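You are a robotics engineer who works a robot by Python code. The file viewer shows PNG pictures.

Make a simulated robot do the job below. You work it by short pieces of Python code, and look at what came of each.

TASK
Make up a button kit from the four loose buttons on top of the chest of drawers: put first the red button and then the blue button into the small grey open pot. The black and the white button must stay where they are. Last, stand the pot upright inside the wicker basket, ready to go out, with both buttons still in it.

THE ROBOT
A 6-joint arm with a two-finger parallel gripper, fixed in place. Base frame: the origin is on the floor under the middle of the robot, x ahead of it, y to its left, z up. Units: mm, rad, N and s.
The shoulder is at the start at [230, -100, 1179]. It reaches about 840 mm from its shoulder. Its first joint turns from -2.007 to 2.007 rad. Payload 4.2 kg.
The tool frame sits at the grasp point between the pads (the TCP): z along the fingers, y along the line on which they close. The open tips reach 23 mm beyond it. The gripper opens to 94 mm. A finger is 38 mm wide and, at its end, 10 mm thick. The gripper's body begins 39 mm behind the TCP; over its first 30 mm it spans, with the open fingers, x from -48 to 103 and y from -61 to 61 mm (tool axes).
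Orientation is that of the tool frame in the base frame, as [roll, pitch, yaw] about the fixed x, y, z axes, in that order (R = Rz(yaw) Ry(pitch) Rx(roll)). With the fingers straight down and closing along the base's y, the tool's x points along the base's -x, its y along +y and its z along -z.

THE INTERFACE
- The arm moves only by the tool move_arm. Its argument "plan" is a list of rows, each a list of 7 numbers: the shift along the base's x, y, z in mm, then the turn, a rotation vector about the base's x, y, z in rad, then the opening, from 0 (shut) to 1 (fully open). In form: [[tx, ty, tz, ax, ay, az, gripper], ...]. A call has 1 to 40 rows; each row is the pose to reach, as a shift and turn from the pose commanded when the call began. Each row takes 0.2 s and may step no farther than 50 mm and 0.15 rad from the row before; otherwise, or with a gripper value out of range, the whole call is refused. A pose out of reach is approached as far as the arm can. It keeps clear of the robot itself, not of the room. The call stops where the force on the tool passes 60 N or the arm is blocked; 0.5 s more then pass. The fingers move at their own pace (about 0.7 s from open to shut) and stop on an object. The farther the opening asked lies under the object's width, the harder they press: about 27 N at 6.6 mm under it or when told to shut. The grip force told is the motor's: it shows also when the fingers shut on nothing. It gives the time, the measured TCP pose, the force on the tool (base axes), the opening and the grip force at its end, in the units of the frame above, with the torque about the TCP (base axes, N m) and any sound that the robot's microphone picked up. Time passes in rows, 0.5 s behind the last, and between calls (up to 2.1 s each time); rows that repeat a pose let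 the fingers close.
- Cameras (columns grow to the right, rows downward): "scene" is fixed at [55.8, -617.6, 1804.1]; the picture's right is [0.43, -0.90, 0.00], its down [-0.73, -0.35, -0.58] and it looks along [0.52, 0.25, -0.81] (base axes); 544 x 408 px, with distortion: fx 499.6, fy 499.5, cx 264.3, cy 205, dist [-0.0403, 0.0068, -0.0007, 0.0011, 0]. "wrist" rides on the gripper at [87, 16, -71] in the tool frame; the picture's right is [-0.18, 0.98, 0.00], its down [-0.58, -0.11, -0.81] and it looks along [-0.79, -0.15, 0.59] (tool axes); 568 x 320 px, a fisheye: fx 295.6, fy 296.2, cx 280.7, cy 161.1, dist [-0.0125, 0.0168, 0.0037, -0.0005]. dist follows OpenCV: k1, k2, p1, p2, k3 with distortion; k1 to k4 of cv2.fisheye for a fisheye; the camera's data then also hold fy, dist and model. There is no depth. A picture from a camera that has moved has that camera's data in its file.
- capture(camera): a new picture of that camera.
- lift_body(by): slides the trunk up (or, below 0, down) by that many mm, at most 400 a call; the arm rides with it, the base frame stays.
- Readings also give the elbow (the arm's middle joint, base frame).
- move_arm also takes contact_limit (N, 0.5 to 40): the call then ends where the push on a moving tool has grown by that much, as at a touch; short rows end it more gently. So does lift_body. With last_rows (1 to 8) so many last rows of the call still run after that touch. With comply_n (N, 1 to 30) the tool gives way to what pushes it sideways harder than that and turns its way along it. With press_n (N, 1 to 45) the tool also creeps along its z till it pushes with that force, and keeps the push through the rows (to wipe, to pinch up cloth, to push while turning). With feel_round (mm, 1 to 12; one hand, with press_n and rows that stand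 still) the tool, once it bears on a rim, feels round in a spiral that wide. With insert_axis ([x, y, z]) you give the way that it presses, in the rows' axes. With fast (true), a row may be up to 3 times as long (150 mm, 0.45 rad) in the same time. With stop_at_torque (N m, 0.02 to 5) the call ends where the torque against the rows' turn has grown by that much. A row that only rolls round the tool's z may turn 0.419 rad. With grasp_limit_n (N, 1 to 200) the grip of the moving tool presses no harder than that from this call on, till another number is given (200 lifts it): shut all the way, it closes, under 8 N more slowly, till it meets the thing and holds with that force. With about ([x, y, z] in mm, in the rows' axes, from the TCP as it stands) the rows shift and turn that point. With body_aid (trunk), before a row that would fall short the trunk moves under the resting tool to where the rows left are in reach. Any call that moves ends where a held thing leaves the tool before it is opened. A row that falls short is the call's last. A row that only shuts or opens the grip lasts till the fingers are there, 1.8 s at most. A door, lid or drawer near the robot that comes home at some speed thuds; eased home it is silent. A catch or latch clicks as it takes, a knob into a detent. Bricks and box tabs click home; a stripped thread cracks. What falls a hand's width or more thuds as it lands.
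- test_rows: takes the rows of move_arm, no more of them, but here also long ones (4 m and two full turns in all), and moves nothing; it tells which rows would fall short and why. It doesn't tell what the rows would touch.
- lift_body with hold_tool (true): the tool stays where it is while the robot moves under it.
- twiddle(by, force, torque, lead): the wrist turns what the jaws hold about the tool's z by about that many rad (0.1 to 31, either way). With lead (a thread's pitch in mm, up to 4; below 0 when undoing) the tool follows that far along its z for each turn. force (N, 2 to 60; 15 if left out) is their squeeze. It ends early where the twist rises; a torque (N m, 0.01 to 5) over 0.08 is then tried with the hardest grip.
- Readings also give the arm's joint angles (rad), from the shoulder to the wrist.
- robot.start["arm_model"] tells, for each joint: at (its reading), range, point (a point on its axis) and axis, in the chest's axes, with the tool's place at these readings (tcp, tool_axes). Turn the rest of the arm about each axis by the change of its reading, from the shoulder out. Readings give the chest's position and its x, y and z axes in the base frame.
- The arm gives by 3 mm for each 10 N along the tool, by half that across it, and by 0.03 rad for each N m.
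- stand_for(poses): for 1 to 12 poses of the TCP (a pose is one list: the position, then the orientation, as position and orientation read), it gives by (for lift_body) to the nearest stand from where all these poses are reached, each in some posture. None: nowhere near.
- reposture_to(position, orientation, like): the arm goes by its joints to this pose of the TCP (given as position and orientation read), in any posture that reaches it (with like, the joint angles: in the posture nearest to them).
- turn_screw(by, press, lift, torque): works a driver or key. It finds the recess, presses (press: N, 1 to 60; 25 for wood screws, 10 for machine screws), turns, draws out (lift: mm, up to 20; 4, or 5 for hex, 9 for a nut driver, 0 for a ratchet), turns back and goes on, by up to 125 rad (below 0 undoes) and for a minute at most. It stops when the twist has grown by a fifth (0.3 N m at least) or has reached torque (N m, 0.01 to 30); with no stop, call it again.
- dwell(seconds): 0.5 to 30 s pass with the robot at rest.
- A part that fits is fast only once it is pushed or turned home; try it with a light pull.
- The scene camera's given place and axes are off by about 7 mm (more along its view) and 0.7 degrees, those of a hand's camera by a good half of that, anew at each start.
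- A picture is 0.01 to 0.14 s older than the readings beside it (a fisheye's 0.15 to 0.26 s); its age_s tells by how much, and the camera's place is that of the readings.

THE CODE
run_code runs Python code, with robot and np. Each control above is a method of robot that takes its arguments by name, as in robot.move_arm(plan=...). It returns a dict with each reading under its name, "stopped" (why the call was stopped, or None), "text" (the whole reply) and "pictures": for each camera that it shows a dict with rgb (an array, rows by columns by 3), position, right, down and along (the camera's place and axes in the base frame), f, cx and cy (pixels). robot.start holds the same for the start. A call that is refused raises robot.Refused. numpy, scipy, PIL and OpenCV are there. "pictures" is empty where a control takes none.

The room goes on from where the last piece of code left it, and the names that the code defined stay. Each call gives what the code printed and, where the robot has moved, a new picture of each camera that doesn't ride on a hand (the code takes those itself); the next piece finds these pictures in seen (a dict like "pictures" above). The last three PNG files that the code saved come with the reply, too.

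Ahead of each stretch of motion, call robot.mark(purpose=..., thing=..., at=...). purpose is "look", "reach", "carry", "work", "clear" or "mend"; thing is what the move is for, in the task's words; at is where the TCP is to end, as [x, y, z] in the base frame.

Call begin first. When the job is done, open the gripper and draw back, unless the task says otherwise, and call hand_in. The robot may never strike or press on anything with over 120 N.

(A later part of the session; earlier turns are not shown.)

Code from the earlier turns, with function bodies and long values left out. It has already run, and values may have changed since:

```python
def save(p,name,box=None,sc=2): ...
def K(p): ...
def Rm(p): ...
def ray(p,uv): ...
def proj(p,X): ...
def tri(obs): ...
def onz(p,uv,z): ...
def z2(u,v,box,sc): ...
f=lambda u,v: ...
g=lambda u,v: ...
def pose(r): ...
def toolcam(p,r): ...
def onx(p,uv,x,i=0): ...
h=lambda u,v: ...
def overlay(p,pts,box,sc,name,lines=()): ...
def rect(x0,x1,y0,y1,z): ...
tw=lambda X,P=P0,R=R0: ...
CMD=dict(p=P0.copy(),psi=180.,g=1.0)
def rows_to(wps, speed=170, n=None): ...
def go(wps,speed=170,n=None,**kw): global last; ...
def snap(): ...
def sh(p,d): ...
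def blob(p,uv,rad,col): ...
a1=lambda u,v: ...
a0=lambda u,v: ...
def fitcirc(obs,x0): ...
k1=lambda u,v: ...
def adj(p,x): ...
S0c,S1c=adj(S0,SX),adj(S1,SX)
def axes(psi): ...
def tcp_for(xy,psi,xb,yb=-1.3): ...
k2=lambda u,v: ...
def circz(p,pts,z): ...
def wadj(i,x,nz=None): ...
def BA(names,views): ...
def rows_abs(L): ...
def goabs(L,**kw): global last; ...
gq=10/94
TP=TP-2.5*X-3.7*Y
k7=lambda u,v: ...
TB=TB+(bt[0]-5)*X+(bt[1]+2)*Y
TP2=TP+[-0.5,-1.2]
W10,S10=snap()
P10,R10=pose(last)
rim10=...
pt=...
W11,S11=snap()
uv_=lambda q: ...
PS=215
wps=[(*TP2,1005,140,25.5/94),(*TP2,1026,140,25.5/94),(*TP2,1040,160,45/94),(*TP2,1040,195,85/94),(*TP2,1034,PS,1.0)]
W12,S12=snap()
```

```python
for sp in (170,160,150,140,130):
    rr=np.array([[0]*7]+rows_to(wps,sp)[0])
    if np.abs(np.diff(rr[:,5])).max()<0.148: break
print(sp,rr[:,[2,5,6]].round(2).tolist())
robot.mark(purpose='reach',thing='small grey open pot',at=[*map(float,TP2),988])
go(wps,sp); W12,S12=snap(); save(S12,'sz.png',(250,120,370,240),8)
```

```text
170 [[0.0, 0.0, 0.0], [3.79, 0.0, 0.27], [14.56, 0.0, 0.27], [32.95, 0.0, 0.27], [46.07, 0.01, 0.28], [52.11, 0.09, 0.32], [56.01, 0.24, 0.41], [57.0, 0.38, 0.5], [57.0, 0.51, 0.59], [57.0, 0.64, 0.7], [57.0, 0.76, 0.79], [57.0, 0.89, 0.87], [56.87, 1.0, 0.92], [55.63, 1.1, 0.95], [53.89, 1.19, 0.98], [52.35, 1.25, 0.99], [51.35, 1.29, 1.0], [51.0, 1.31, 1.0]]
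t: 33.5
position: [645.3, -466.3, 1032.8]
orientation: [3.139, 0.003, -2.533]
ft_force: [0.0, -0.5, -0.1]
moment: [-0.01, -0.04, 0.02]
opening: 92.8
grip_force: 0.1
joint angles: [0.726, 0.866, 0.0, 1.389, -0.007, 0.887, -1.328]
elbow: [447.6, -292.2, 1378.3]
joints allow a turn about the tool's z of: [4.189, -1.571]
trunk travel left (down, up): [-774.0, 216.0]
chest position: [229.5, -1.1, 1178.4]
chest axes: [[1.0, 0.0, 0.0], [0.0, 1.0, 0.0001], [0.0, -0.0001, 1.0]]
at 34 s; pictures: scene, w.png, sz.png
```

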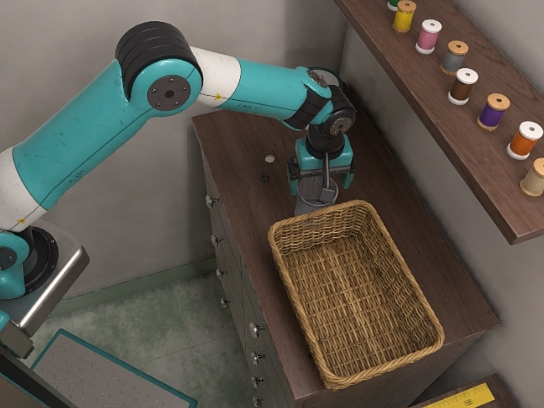

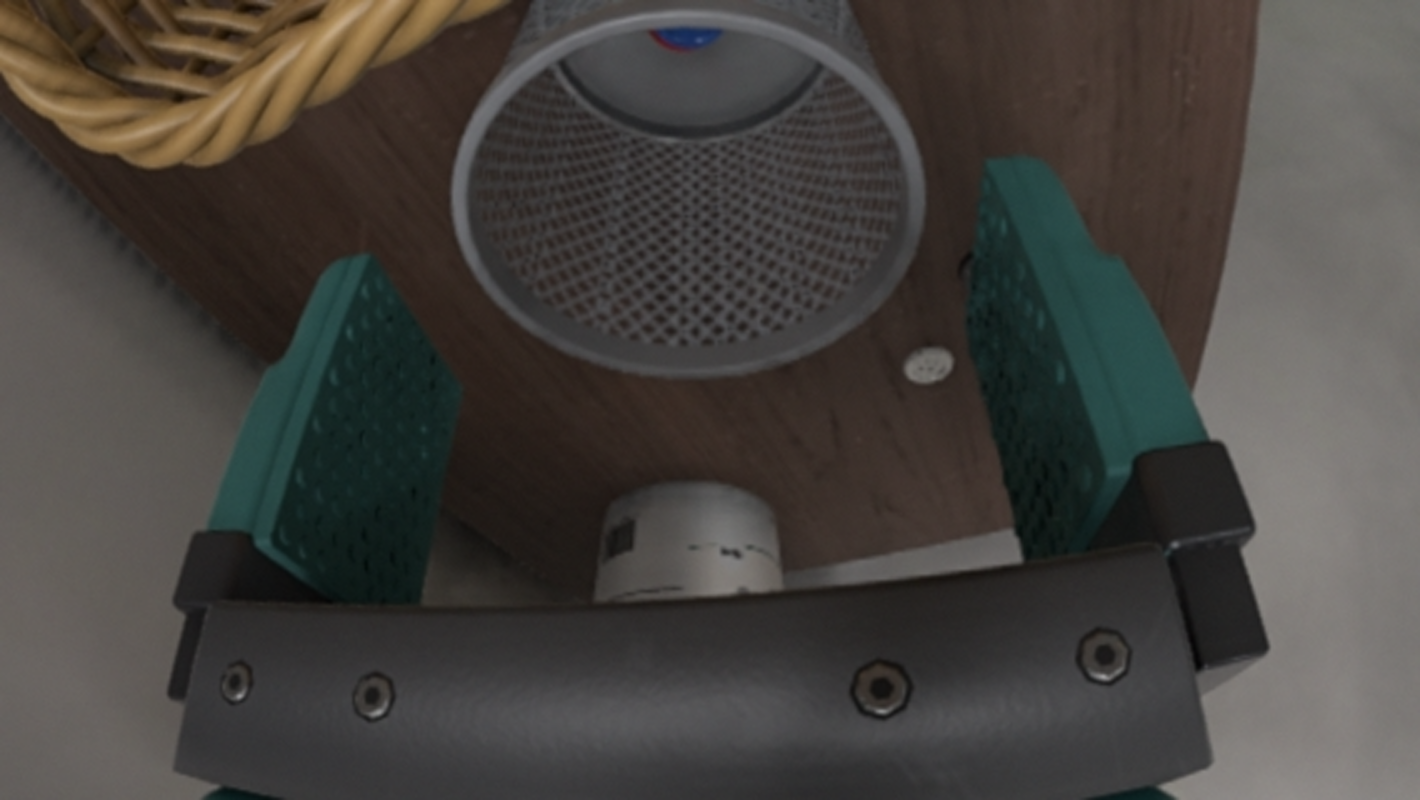

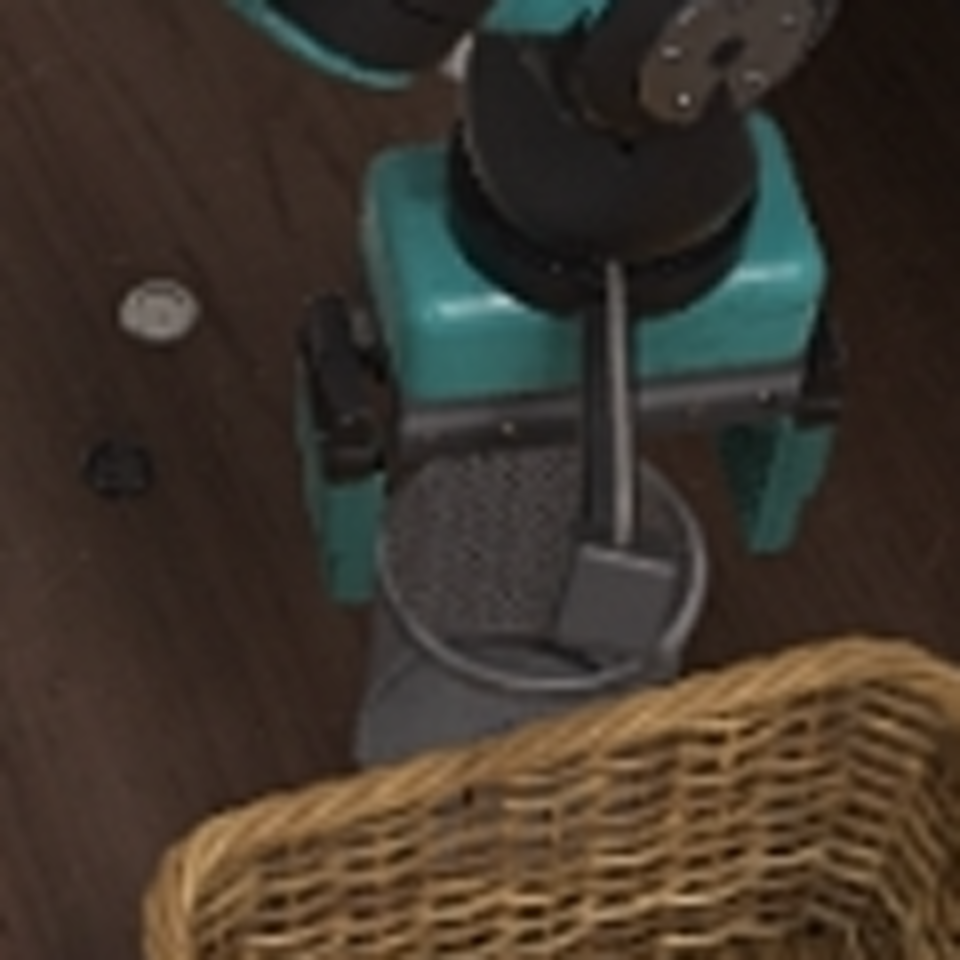

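```python
P12,R12=pose(last)
rim12=[f(*q) for q in [(690,18),(600,30),(530,67),(480,125),(460,200),(478,270),(530,325),(600,362),(690,376),(780,361),(850,322),(900,262),(917,190),(897,120),(850,68),(780,31)]]
for z in(1003,1007,1005):
    c=circz(W12,rim12,z);pt=(R12.T@(np.r_[c[0][:2],z]-W12['position'])+[86.5,16.1,-72.5]).round(1);print(z,c,pt)
assert np.linalg.norm(pt[:2]-[4,-1.7])<5
X2,Y2=axes(PS); TG=TP2+(pt[0]-4)*X2+(pt[1]+1.7)*Y2; print(TG)
robot.mark(purpose='reach',thing='small grey open pot',at=[*map(float,TG),988])
go([(*TG,1020,PS,1),(*TG,988,PS,1)],90)
assert not last['stopped'] and abs(last['ft_force'][2])<3
goabs([(*TG,988,PS,70/94)],grasp_limit_n=12); W13,S13=snap(); save(S13,'sz.png',(250,120,370,240),8)
```

```text
1003 (array([ 643.3, -469.5,   41.7]), np.float64(0.37)) [ 1.7 -2.4 29.1]
1007 (array([ 640.1, -470.8,   40. ]), np.float64(0.37)) [ 5.  -1.6 25.1]
1005 (array([ 641.7, -470.2,   40.9]), np.float64(0.39)) [ 3.4 -2.1 27.1]
[ 643.77356486 -466.39292869]
t: 34.7
position: [644.1, -468.4, 986.2]
orientation: [3.14, 0.006, -2.534]
ft_force: [-0.7, -0.7, 0.5]
moment: [0.01, 0.0, 0.01]
opening: 92.8
grip_force: 0.2
joint angles: [0.73, 0.951, 0.0, 1.386, -0.007, 0.805, -1.332]
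elbow: [457.6, -303.9, 1348.9]
joints allow a turn about the tool's z of: [4.189, -1.571]
trunk travel left (down, up): [-774.0, 216.0]
chest position: [229.5, -1.0, 1178.4]
chest axes: [[1.0, 0.0, 0.0], [0.0, 1.0, 0.0001], [0.0, -0.0001, 1.0]]
t: 36.1
position: [644.1, -468.2, 986.4]
orientation: [3.139, 0.006, -2.527]
ft_force: [-1.0, -0.1, 0.2]
mean force: [-0.11, 0.02, 0.24]
moment: [-0.01, 0.01, 0.02]
opening: 79.5
grip_force: 10.9
joint angles: [0.73, 0.949, 0.0, 1.388, -0.007, 0.805, -1.339]
elbow: [457.8, -303.5, 1353.2]
joints allow a turn about the tool's z of: [4.189, -1.571]
trunk travel left (down, up): [-774.0, 216.0]
chest position: [229.6, -1.0, 1178.3]
chest axes: [[1.0, 0.0, 0.0], [0.0, 1.0, 0.0001], [0.0, -0.0001, 1.0]]
at 36 s; pictures: scene, w.png, sz.png
```

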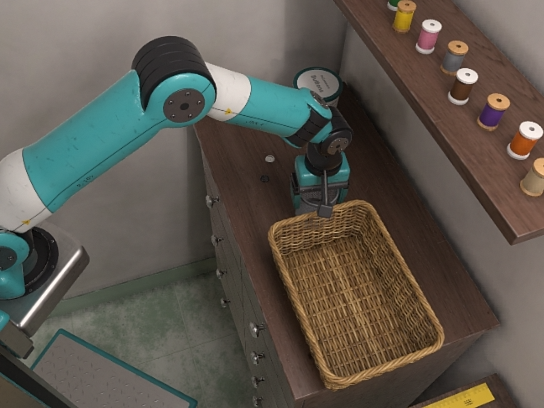

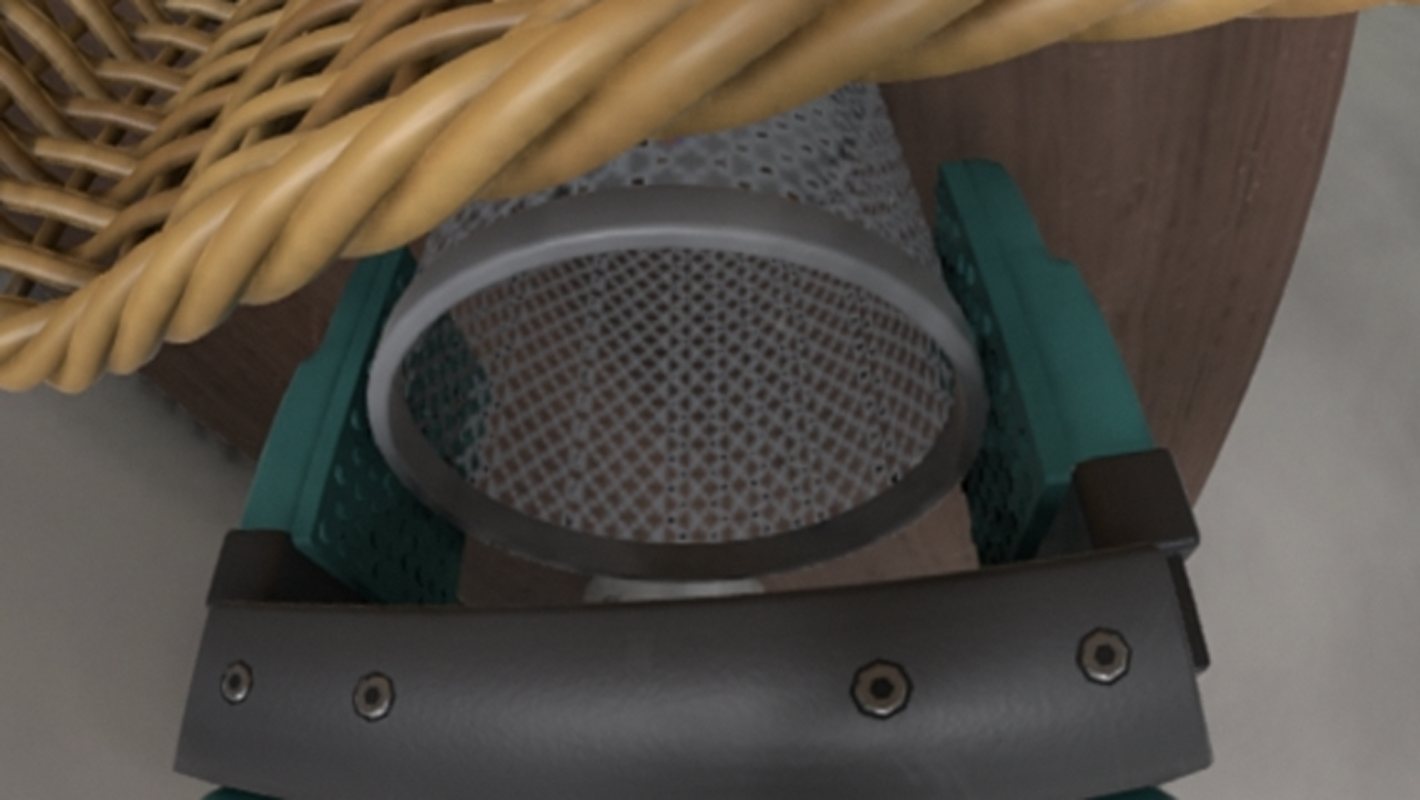

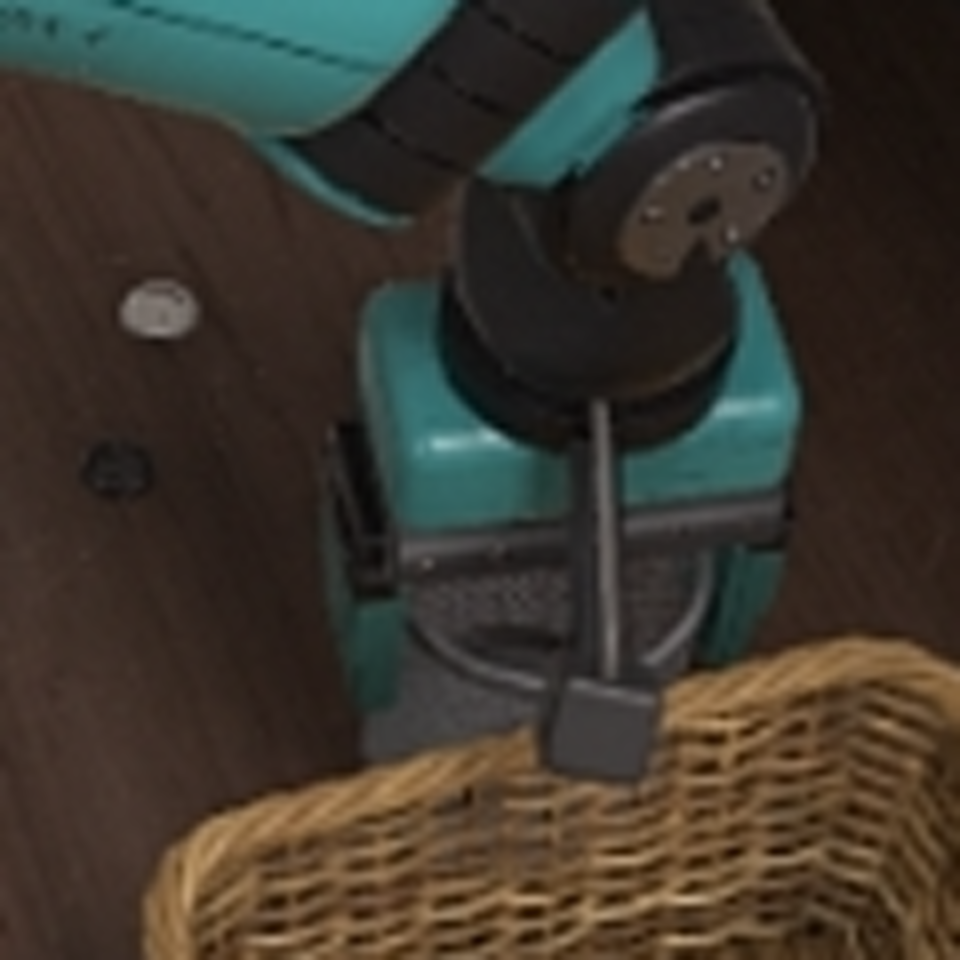

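```python
xy=lambda u,v:((u+v)/2**.5,(v-u)/2**.5); gp=70/94
wps=[(*xy(u,v),z,PS,gp) for u,v,z in[(783,128,1010),(768,132,1085),(756,118,1120),(753,40,1128),(752,-40,1110),(752,-75,1055),(752,-78,1020)]]
print(robot.test_rows(plan=rows_to(wps,170)[0])['text'])
TK=np.array(xy(752,-78))
robot.mark(purpose='carry',thing='small grey open pot',at=[*map(float,TK),997])
go(wps,170); W14,S14=snap(); save(S14,'sz.png',(250,160,460,400),4.5)
```

```text
every row is in reach
t: 40.1
position: [477.4, -589.1, 1017.8]
orientation: [3.139, 0.006, -2.527]
ft_force: [-0.6, 0.4, -1.3]
moment: [-0.06, -0.03, 0.02]
opening: 79.5
grip_force: 10.8
joint angles: [1.105, 0.878, 0.0, 1.424, -0.007, 0.843, -1.714]
elbow: [358.1, -359.8, 1373.6]
joints allow a turn about the tool's z of: [4.712, -1.222]
trunk travel left (down, up): [-774.0, 216.0]
chest position: [229.6, -1.1, 1178.3]
chest axes: [[1.0, 0.0, -0.0001], [0.0, 1.0, 0.0002], [0.0001, -0.0002, 1.0]]
at 40 s; pictures: scene, w.png, sz.png
```

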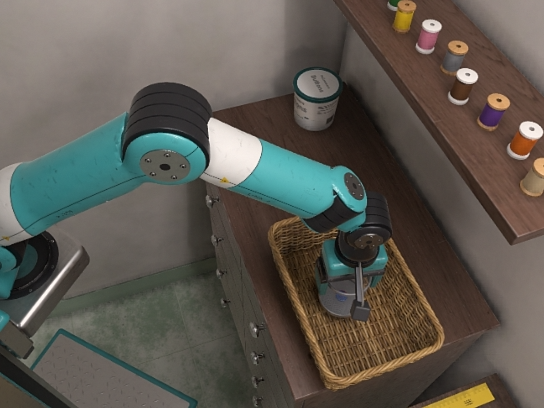

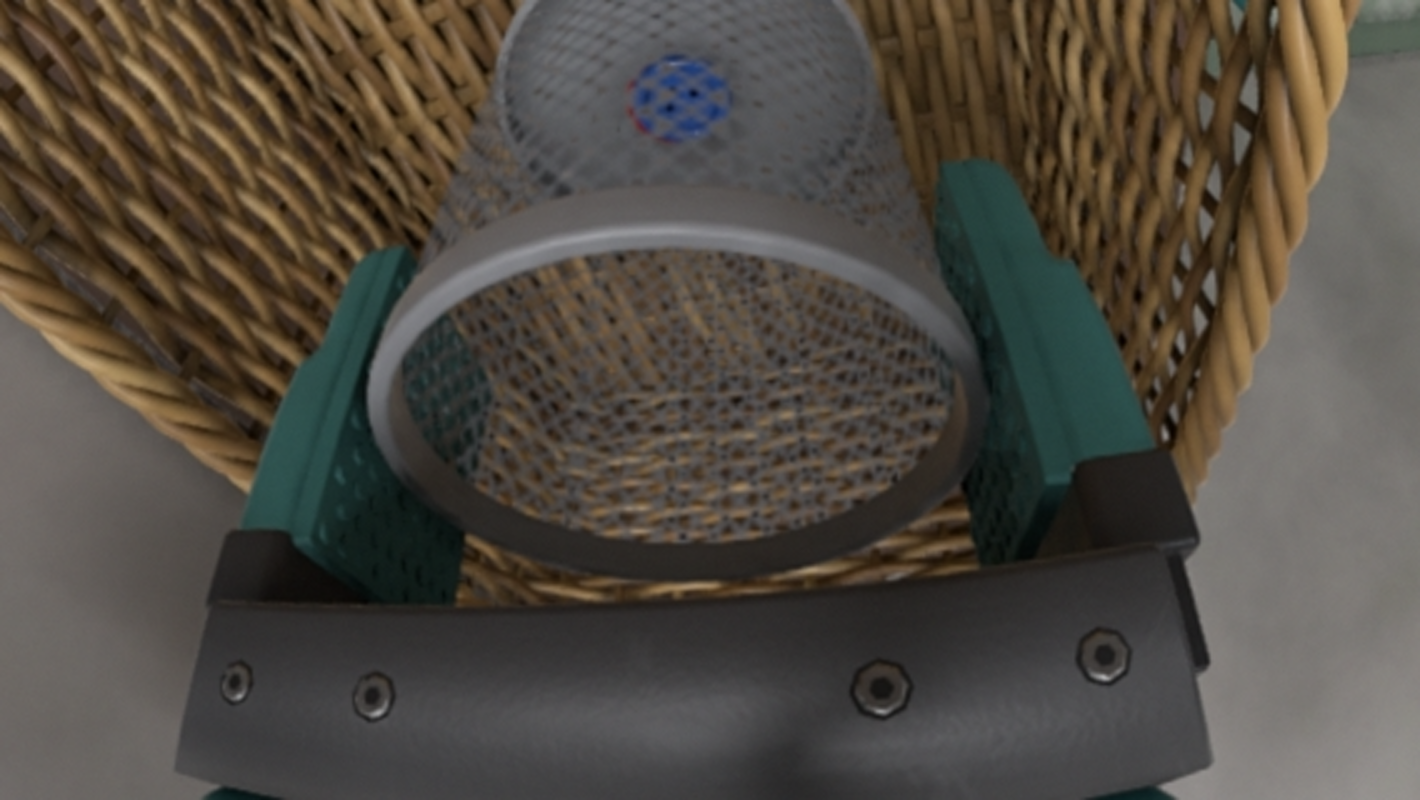

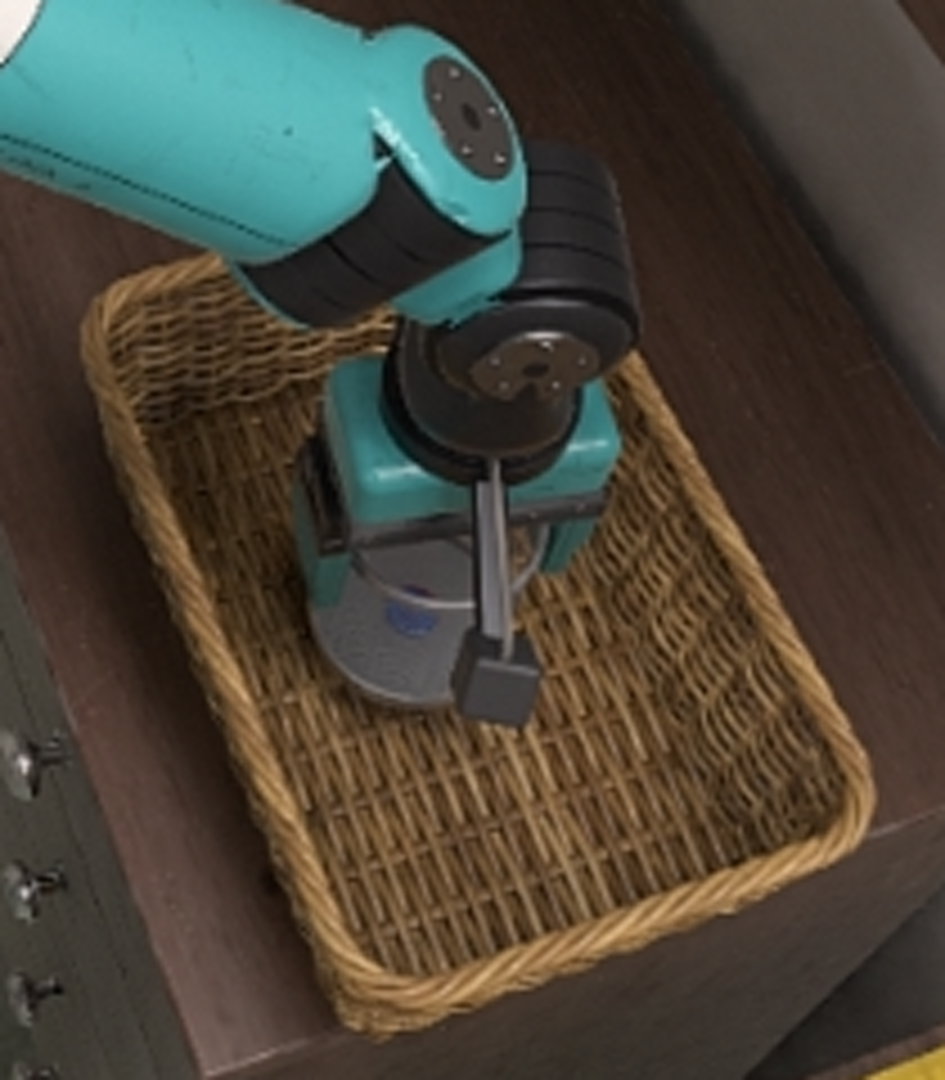

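```python
goabs([(*TK,z,PS,gp) for z in[1016,1012,1008,1005,1002,999.5,997,994.5,992,989.5,987,984.5,982]],contact_limit=2.5); W15,S15=snap()
```

```text
t: 42.5
position: [477.6, -587.0, 995.1]
orientation: [3.139, 0.006, -2.527]
ft_force: [0.4, 0.2, -0.9]
moment: [0.0, -0.03, 0.0]
opening: 79.5
grip_force: 11.4
joint angles: [1.103, 0.916, 0.0, 1.428, -0.007, 0.798, -1.714]
elbow: [366.1, -370.6, 1362.7]
joints allow a turn about the tool's z of: [4.712, -1.222]
trunk travel left (down, up): [-774.0, 216.0]
chest position: [229.6, -1.1, 1178.3]
chest axes: [[1.0, 0.0, -0.0001], [0.0, 1.0, 0.0002], [0.0001, -0.0002, 1.0]]
stopped in row 9: the force on the tool changed by as much as was asked; the commanded pose now lies on the row's line, as far along as the tool got
at 42 s; pictures: scene, w.png
```

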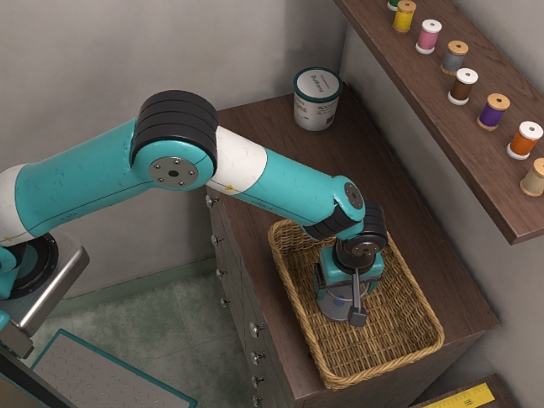

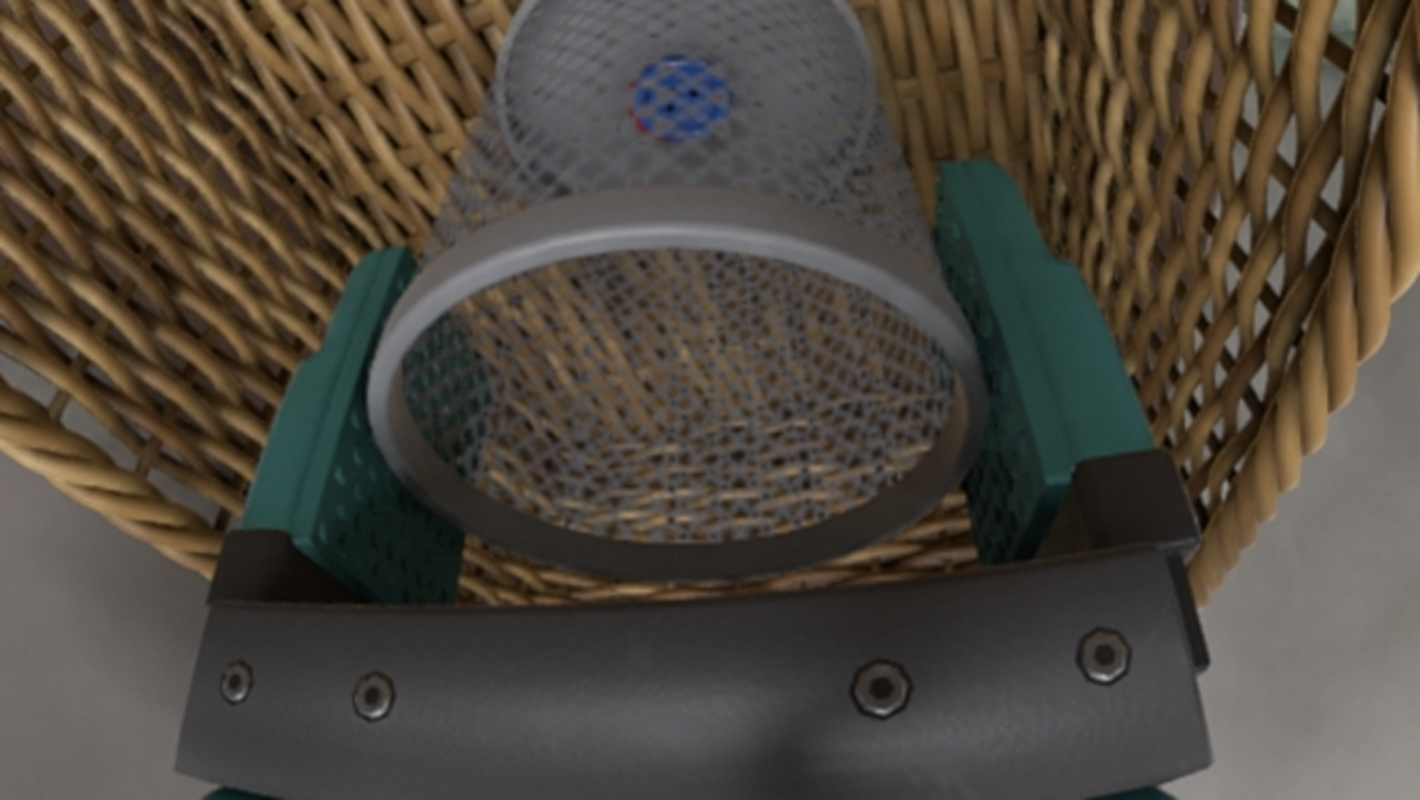

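```python
CMD['p'][:2]=TK; z0=CMD['p'][2]; E=xy(712,-70)
robot.mark(purpose='clear',thing='small grey open pot',at=[*map(float,E),1155])
goabs([(*TK,z0-0.6,PS,84/94),(*TK,z0-0.6,PS,1.0)])
assert last['opening']>89
go([(*TK,1025,PS,1),(*TK,1055,PS,1),(*E,1155,PS,1)],170); W16,S16=snap(); save(S16,'s.png',sc=2.5); save(S16,'sz.png',(290,230,410,350),8)
```

```text
t: 43.1
position: [476.5, -588.4, 994.1]
orientation: [3.139, 0.006, -2.527]
ft_force: [0.5, -0.2, -0.3]
moment: [-0.01, -0.03, -0.01]
opening: 93.8
grip_force: 0.1
joint angles: [1.103, 0.92, 0.0, 1.426, -0.007, 0.798, -1.714]
elbow: [364.4, -368.0, 1362.0]
joints allow a turn about the tool's z of: [4.712, -1.222]
trunk travel left (down, up): [-774.0, 216.0]
chest position: [229.6, -1.1, 1178.3]
chest axes: [[1.0, 0.0, -0.0001], [0.0, 1.0, 0.0002], [0.0001, -0.0002, 1.0]]
t: 45.1
position: [455.8, -551.8, 1154.7]
orientation: [3.139, 0.006, -2.527]
ft_force: [0.8, 0.4, -0.7]
moment: [0.05, -0.03, -0.01]
opening: 93.8
grip_force: 0.1
joint angles: [1.11, 0.565, 0.0, 1.531, -0.009, 1.049, -1.717]
elbow: [326.6, -297.6, 1453.0]
joints allow a turn about the tool's z of: [4.712, -1.222]
trunk travel left (down, up): [-774.0, 216.0]
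chest position: [229.6, -1.1, 1178.3]
chest axes: [[1.0, 0.0, 0.0], [0.0, 1.0, 0.0001], [0.0, -0.0001, 1.0]]
at 45 s; pictures: scene, w.png, s.png, sz.png
```

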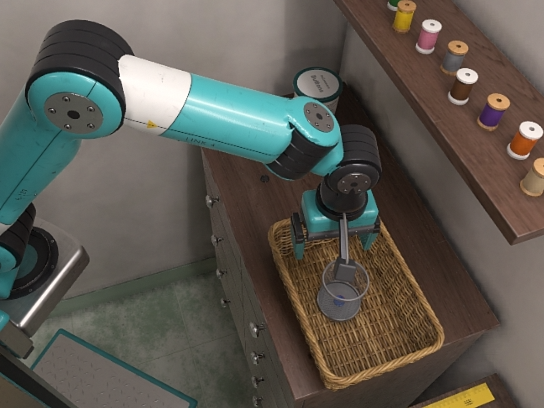

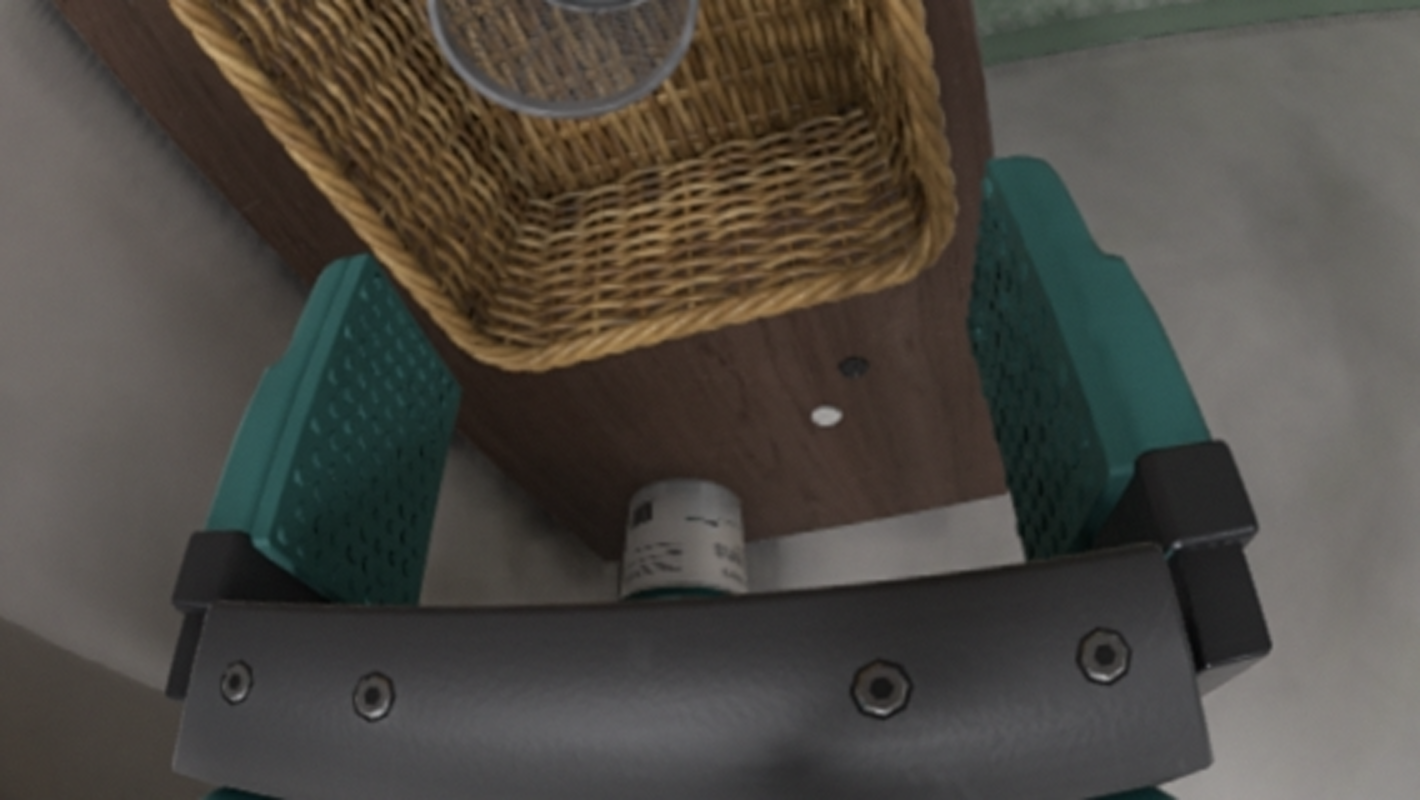

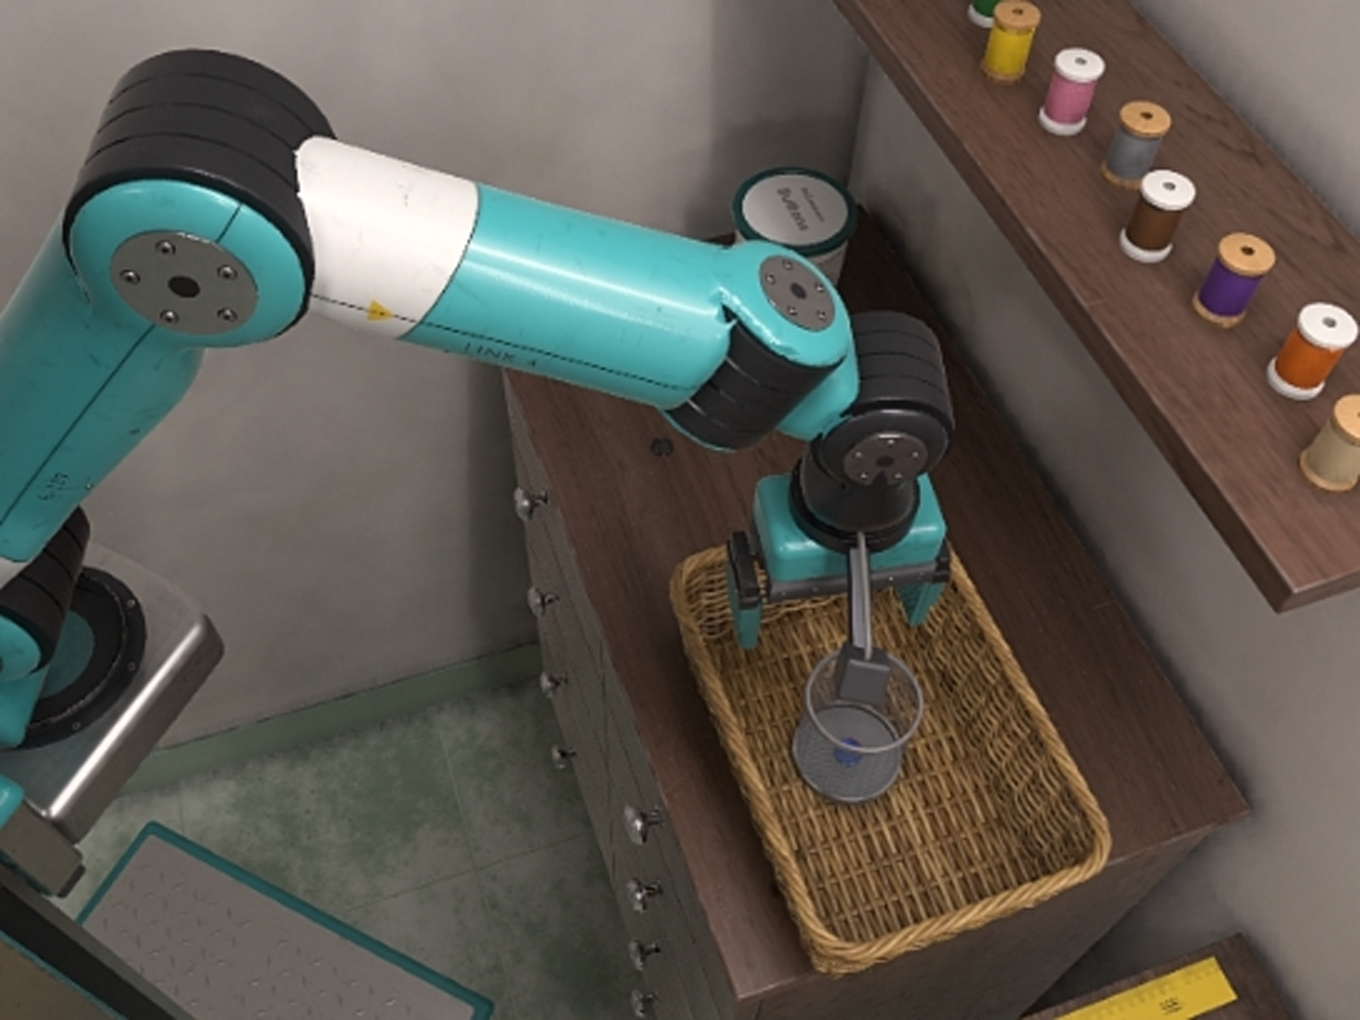

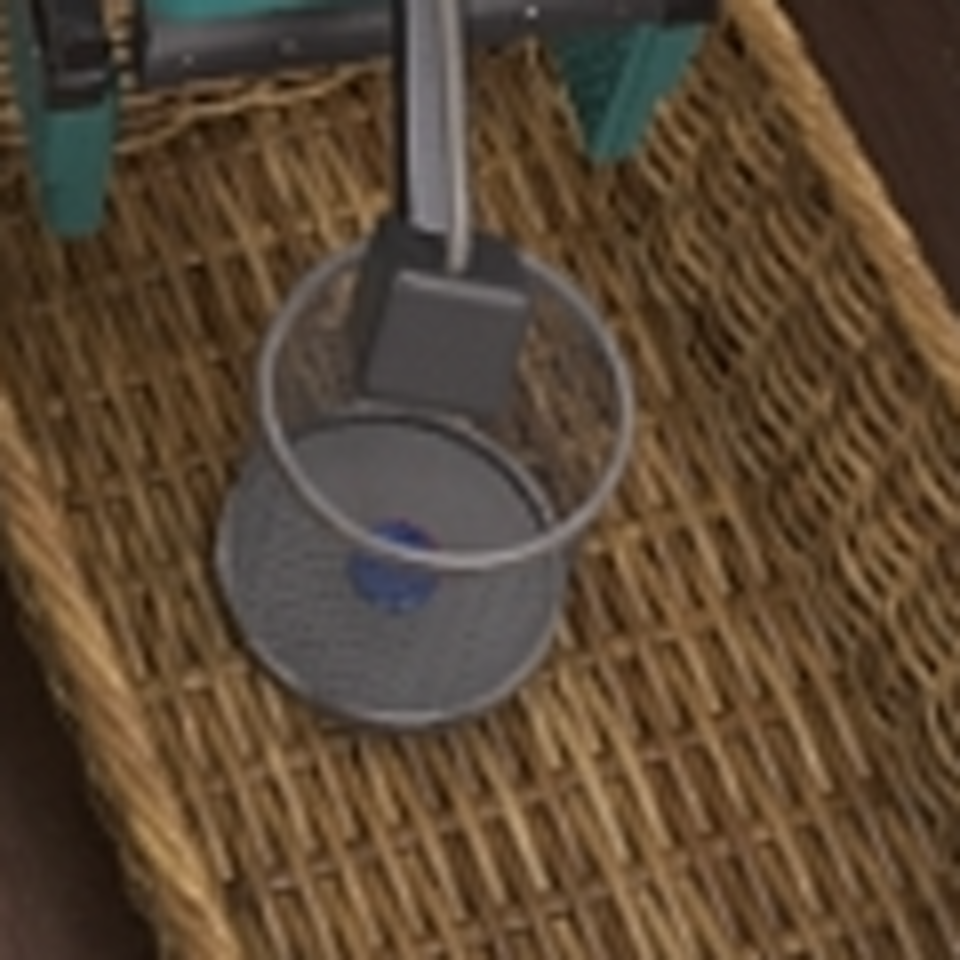

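Request:
hand_in()

```text
Handed in.
```

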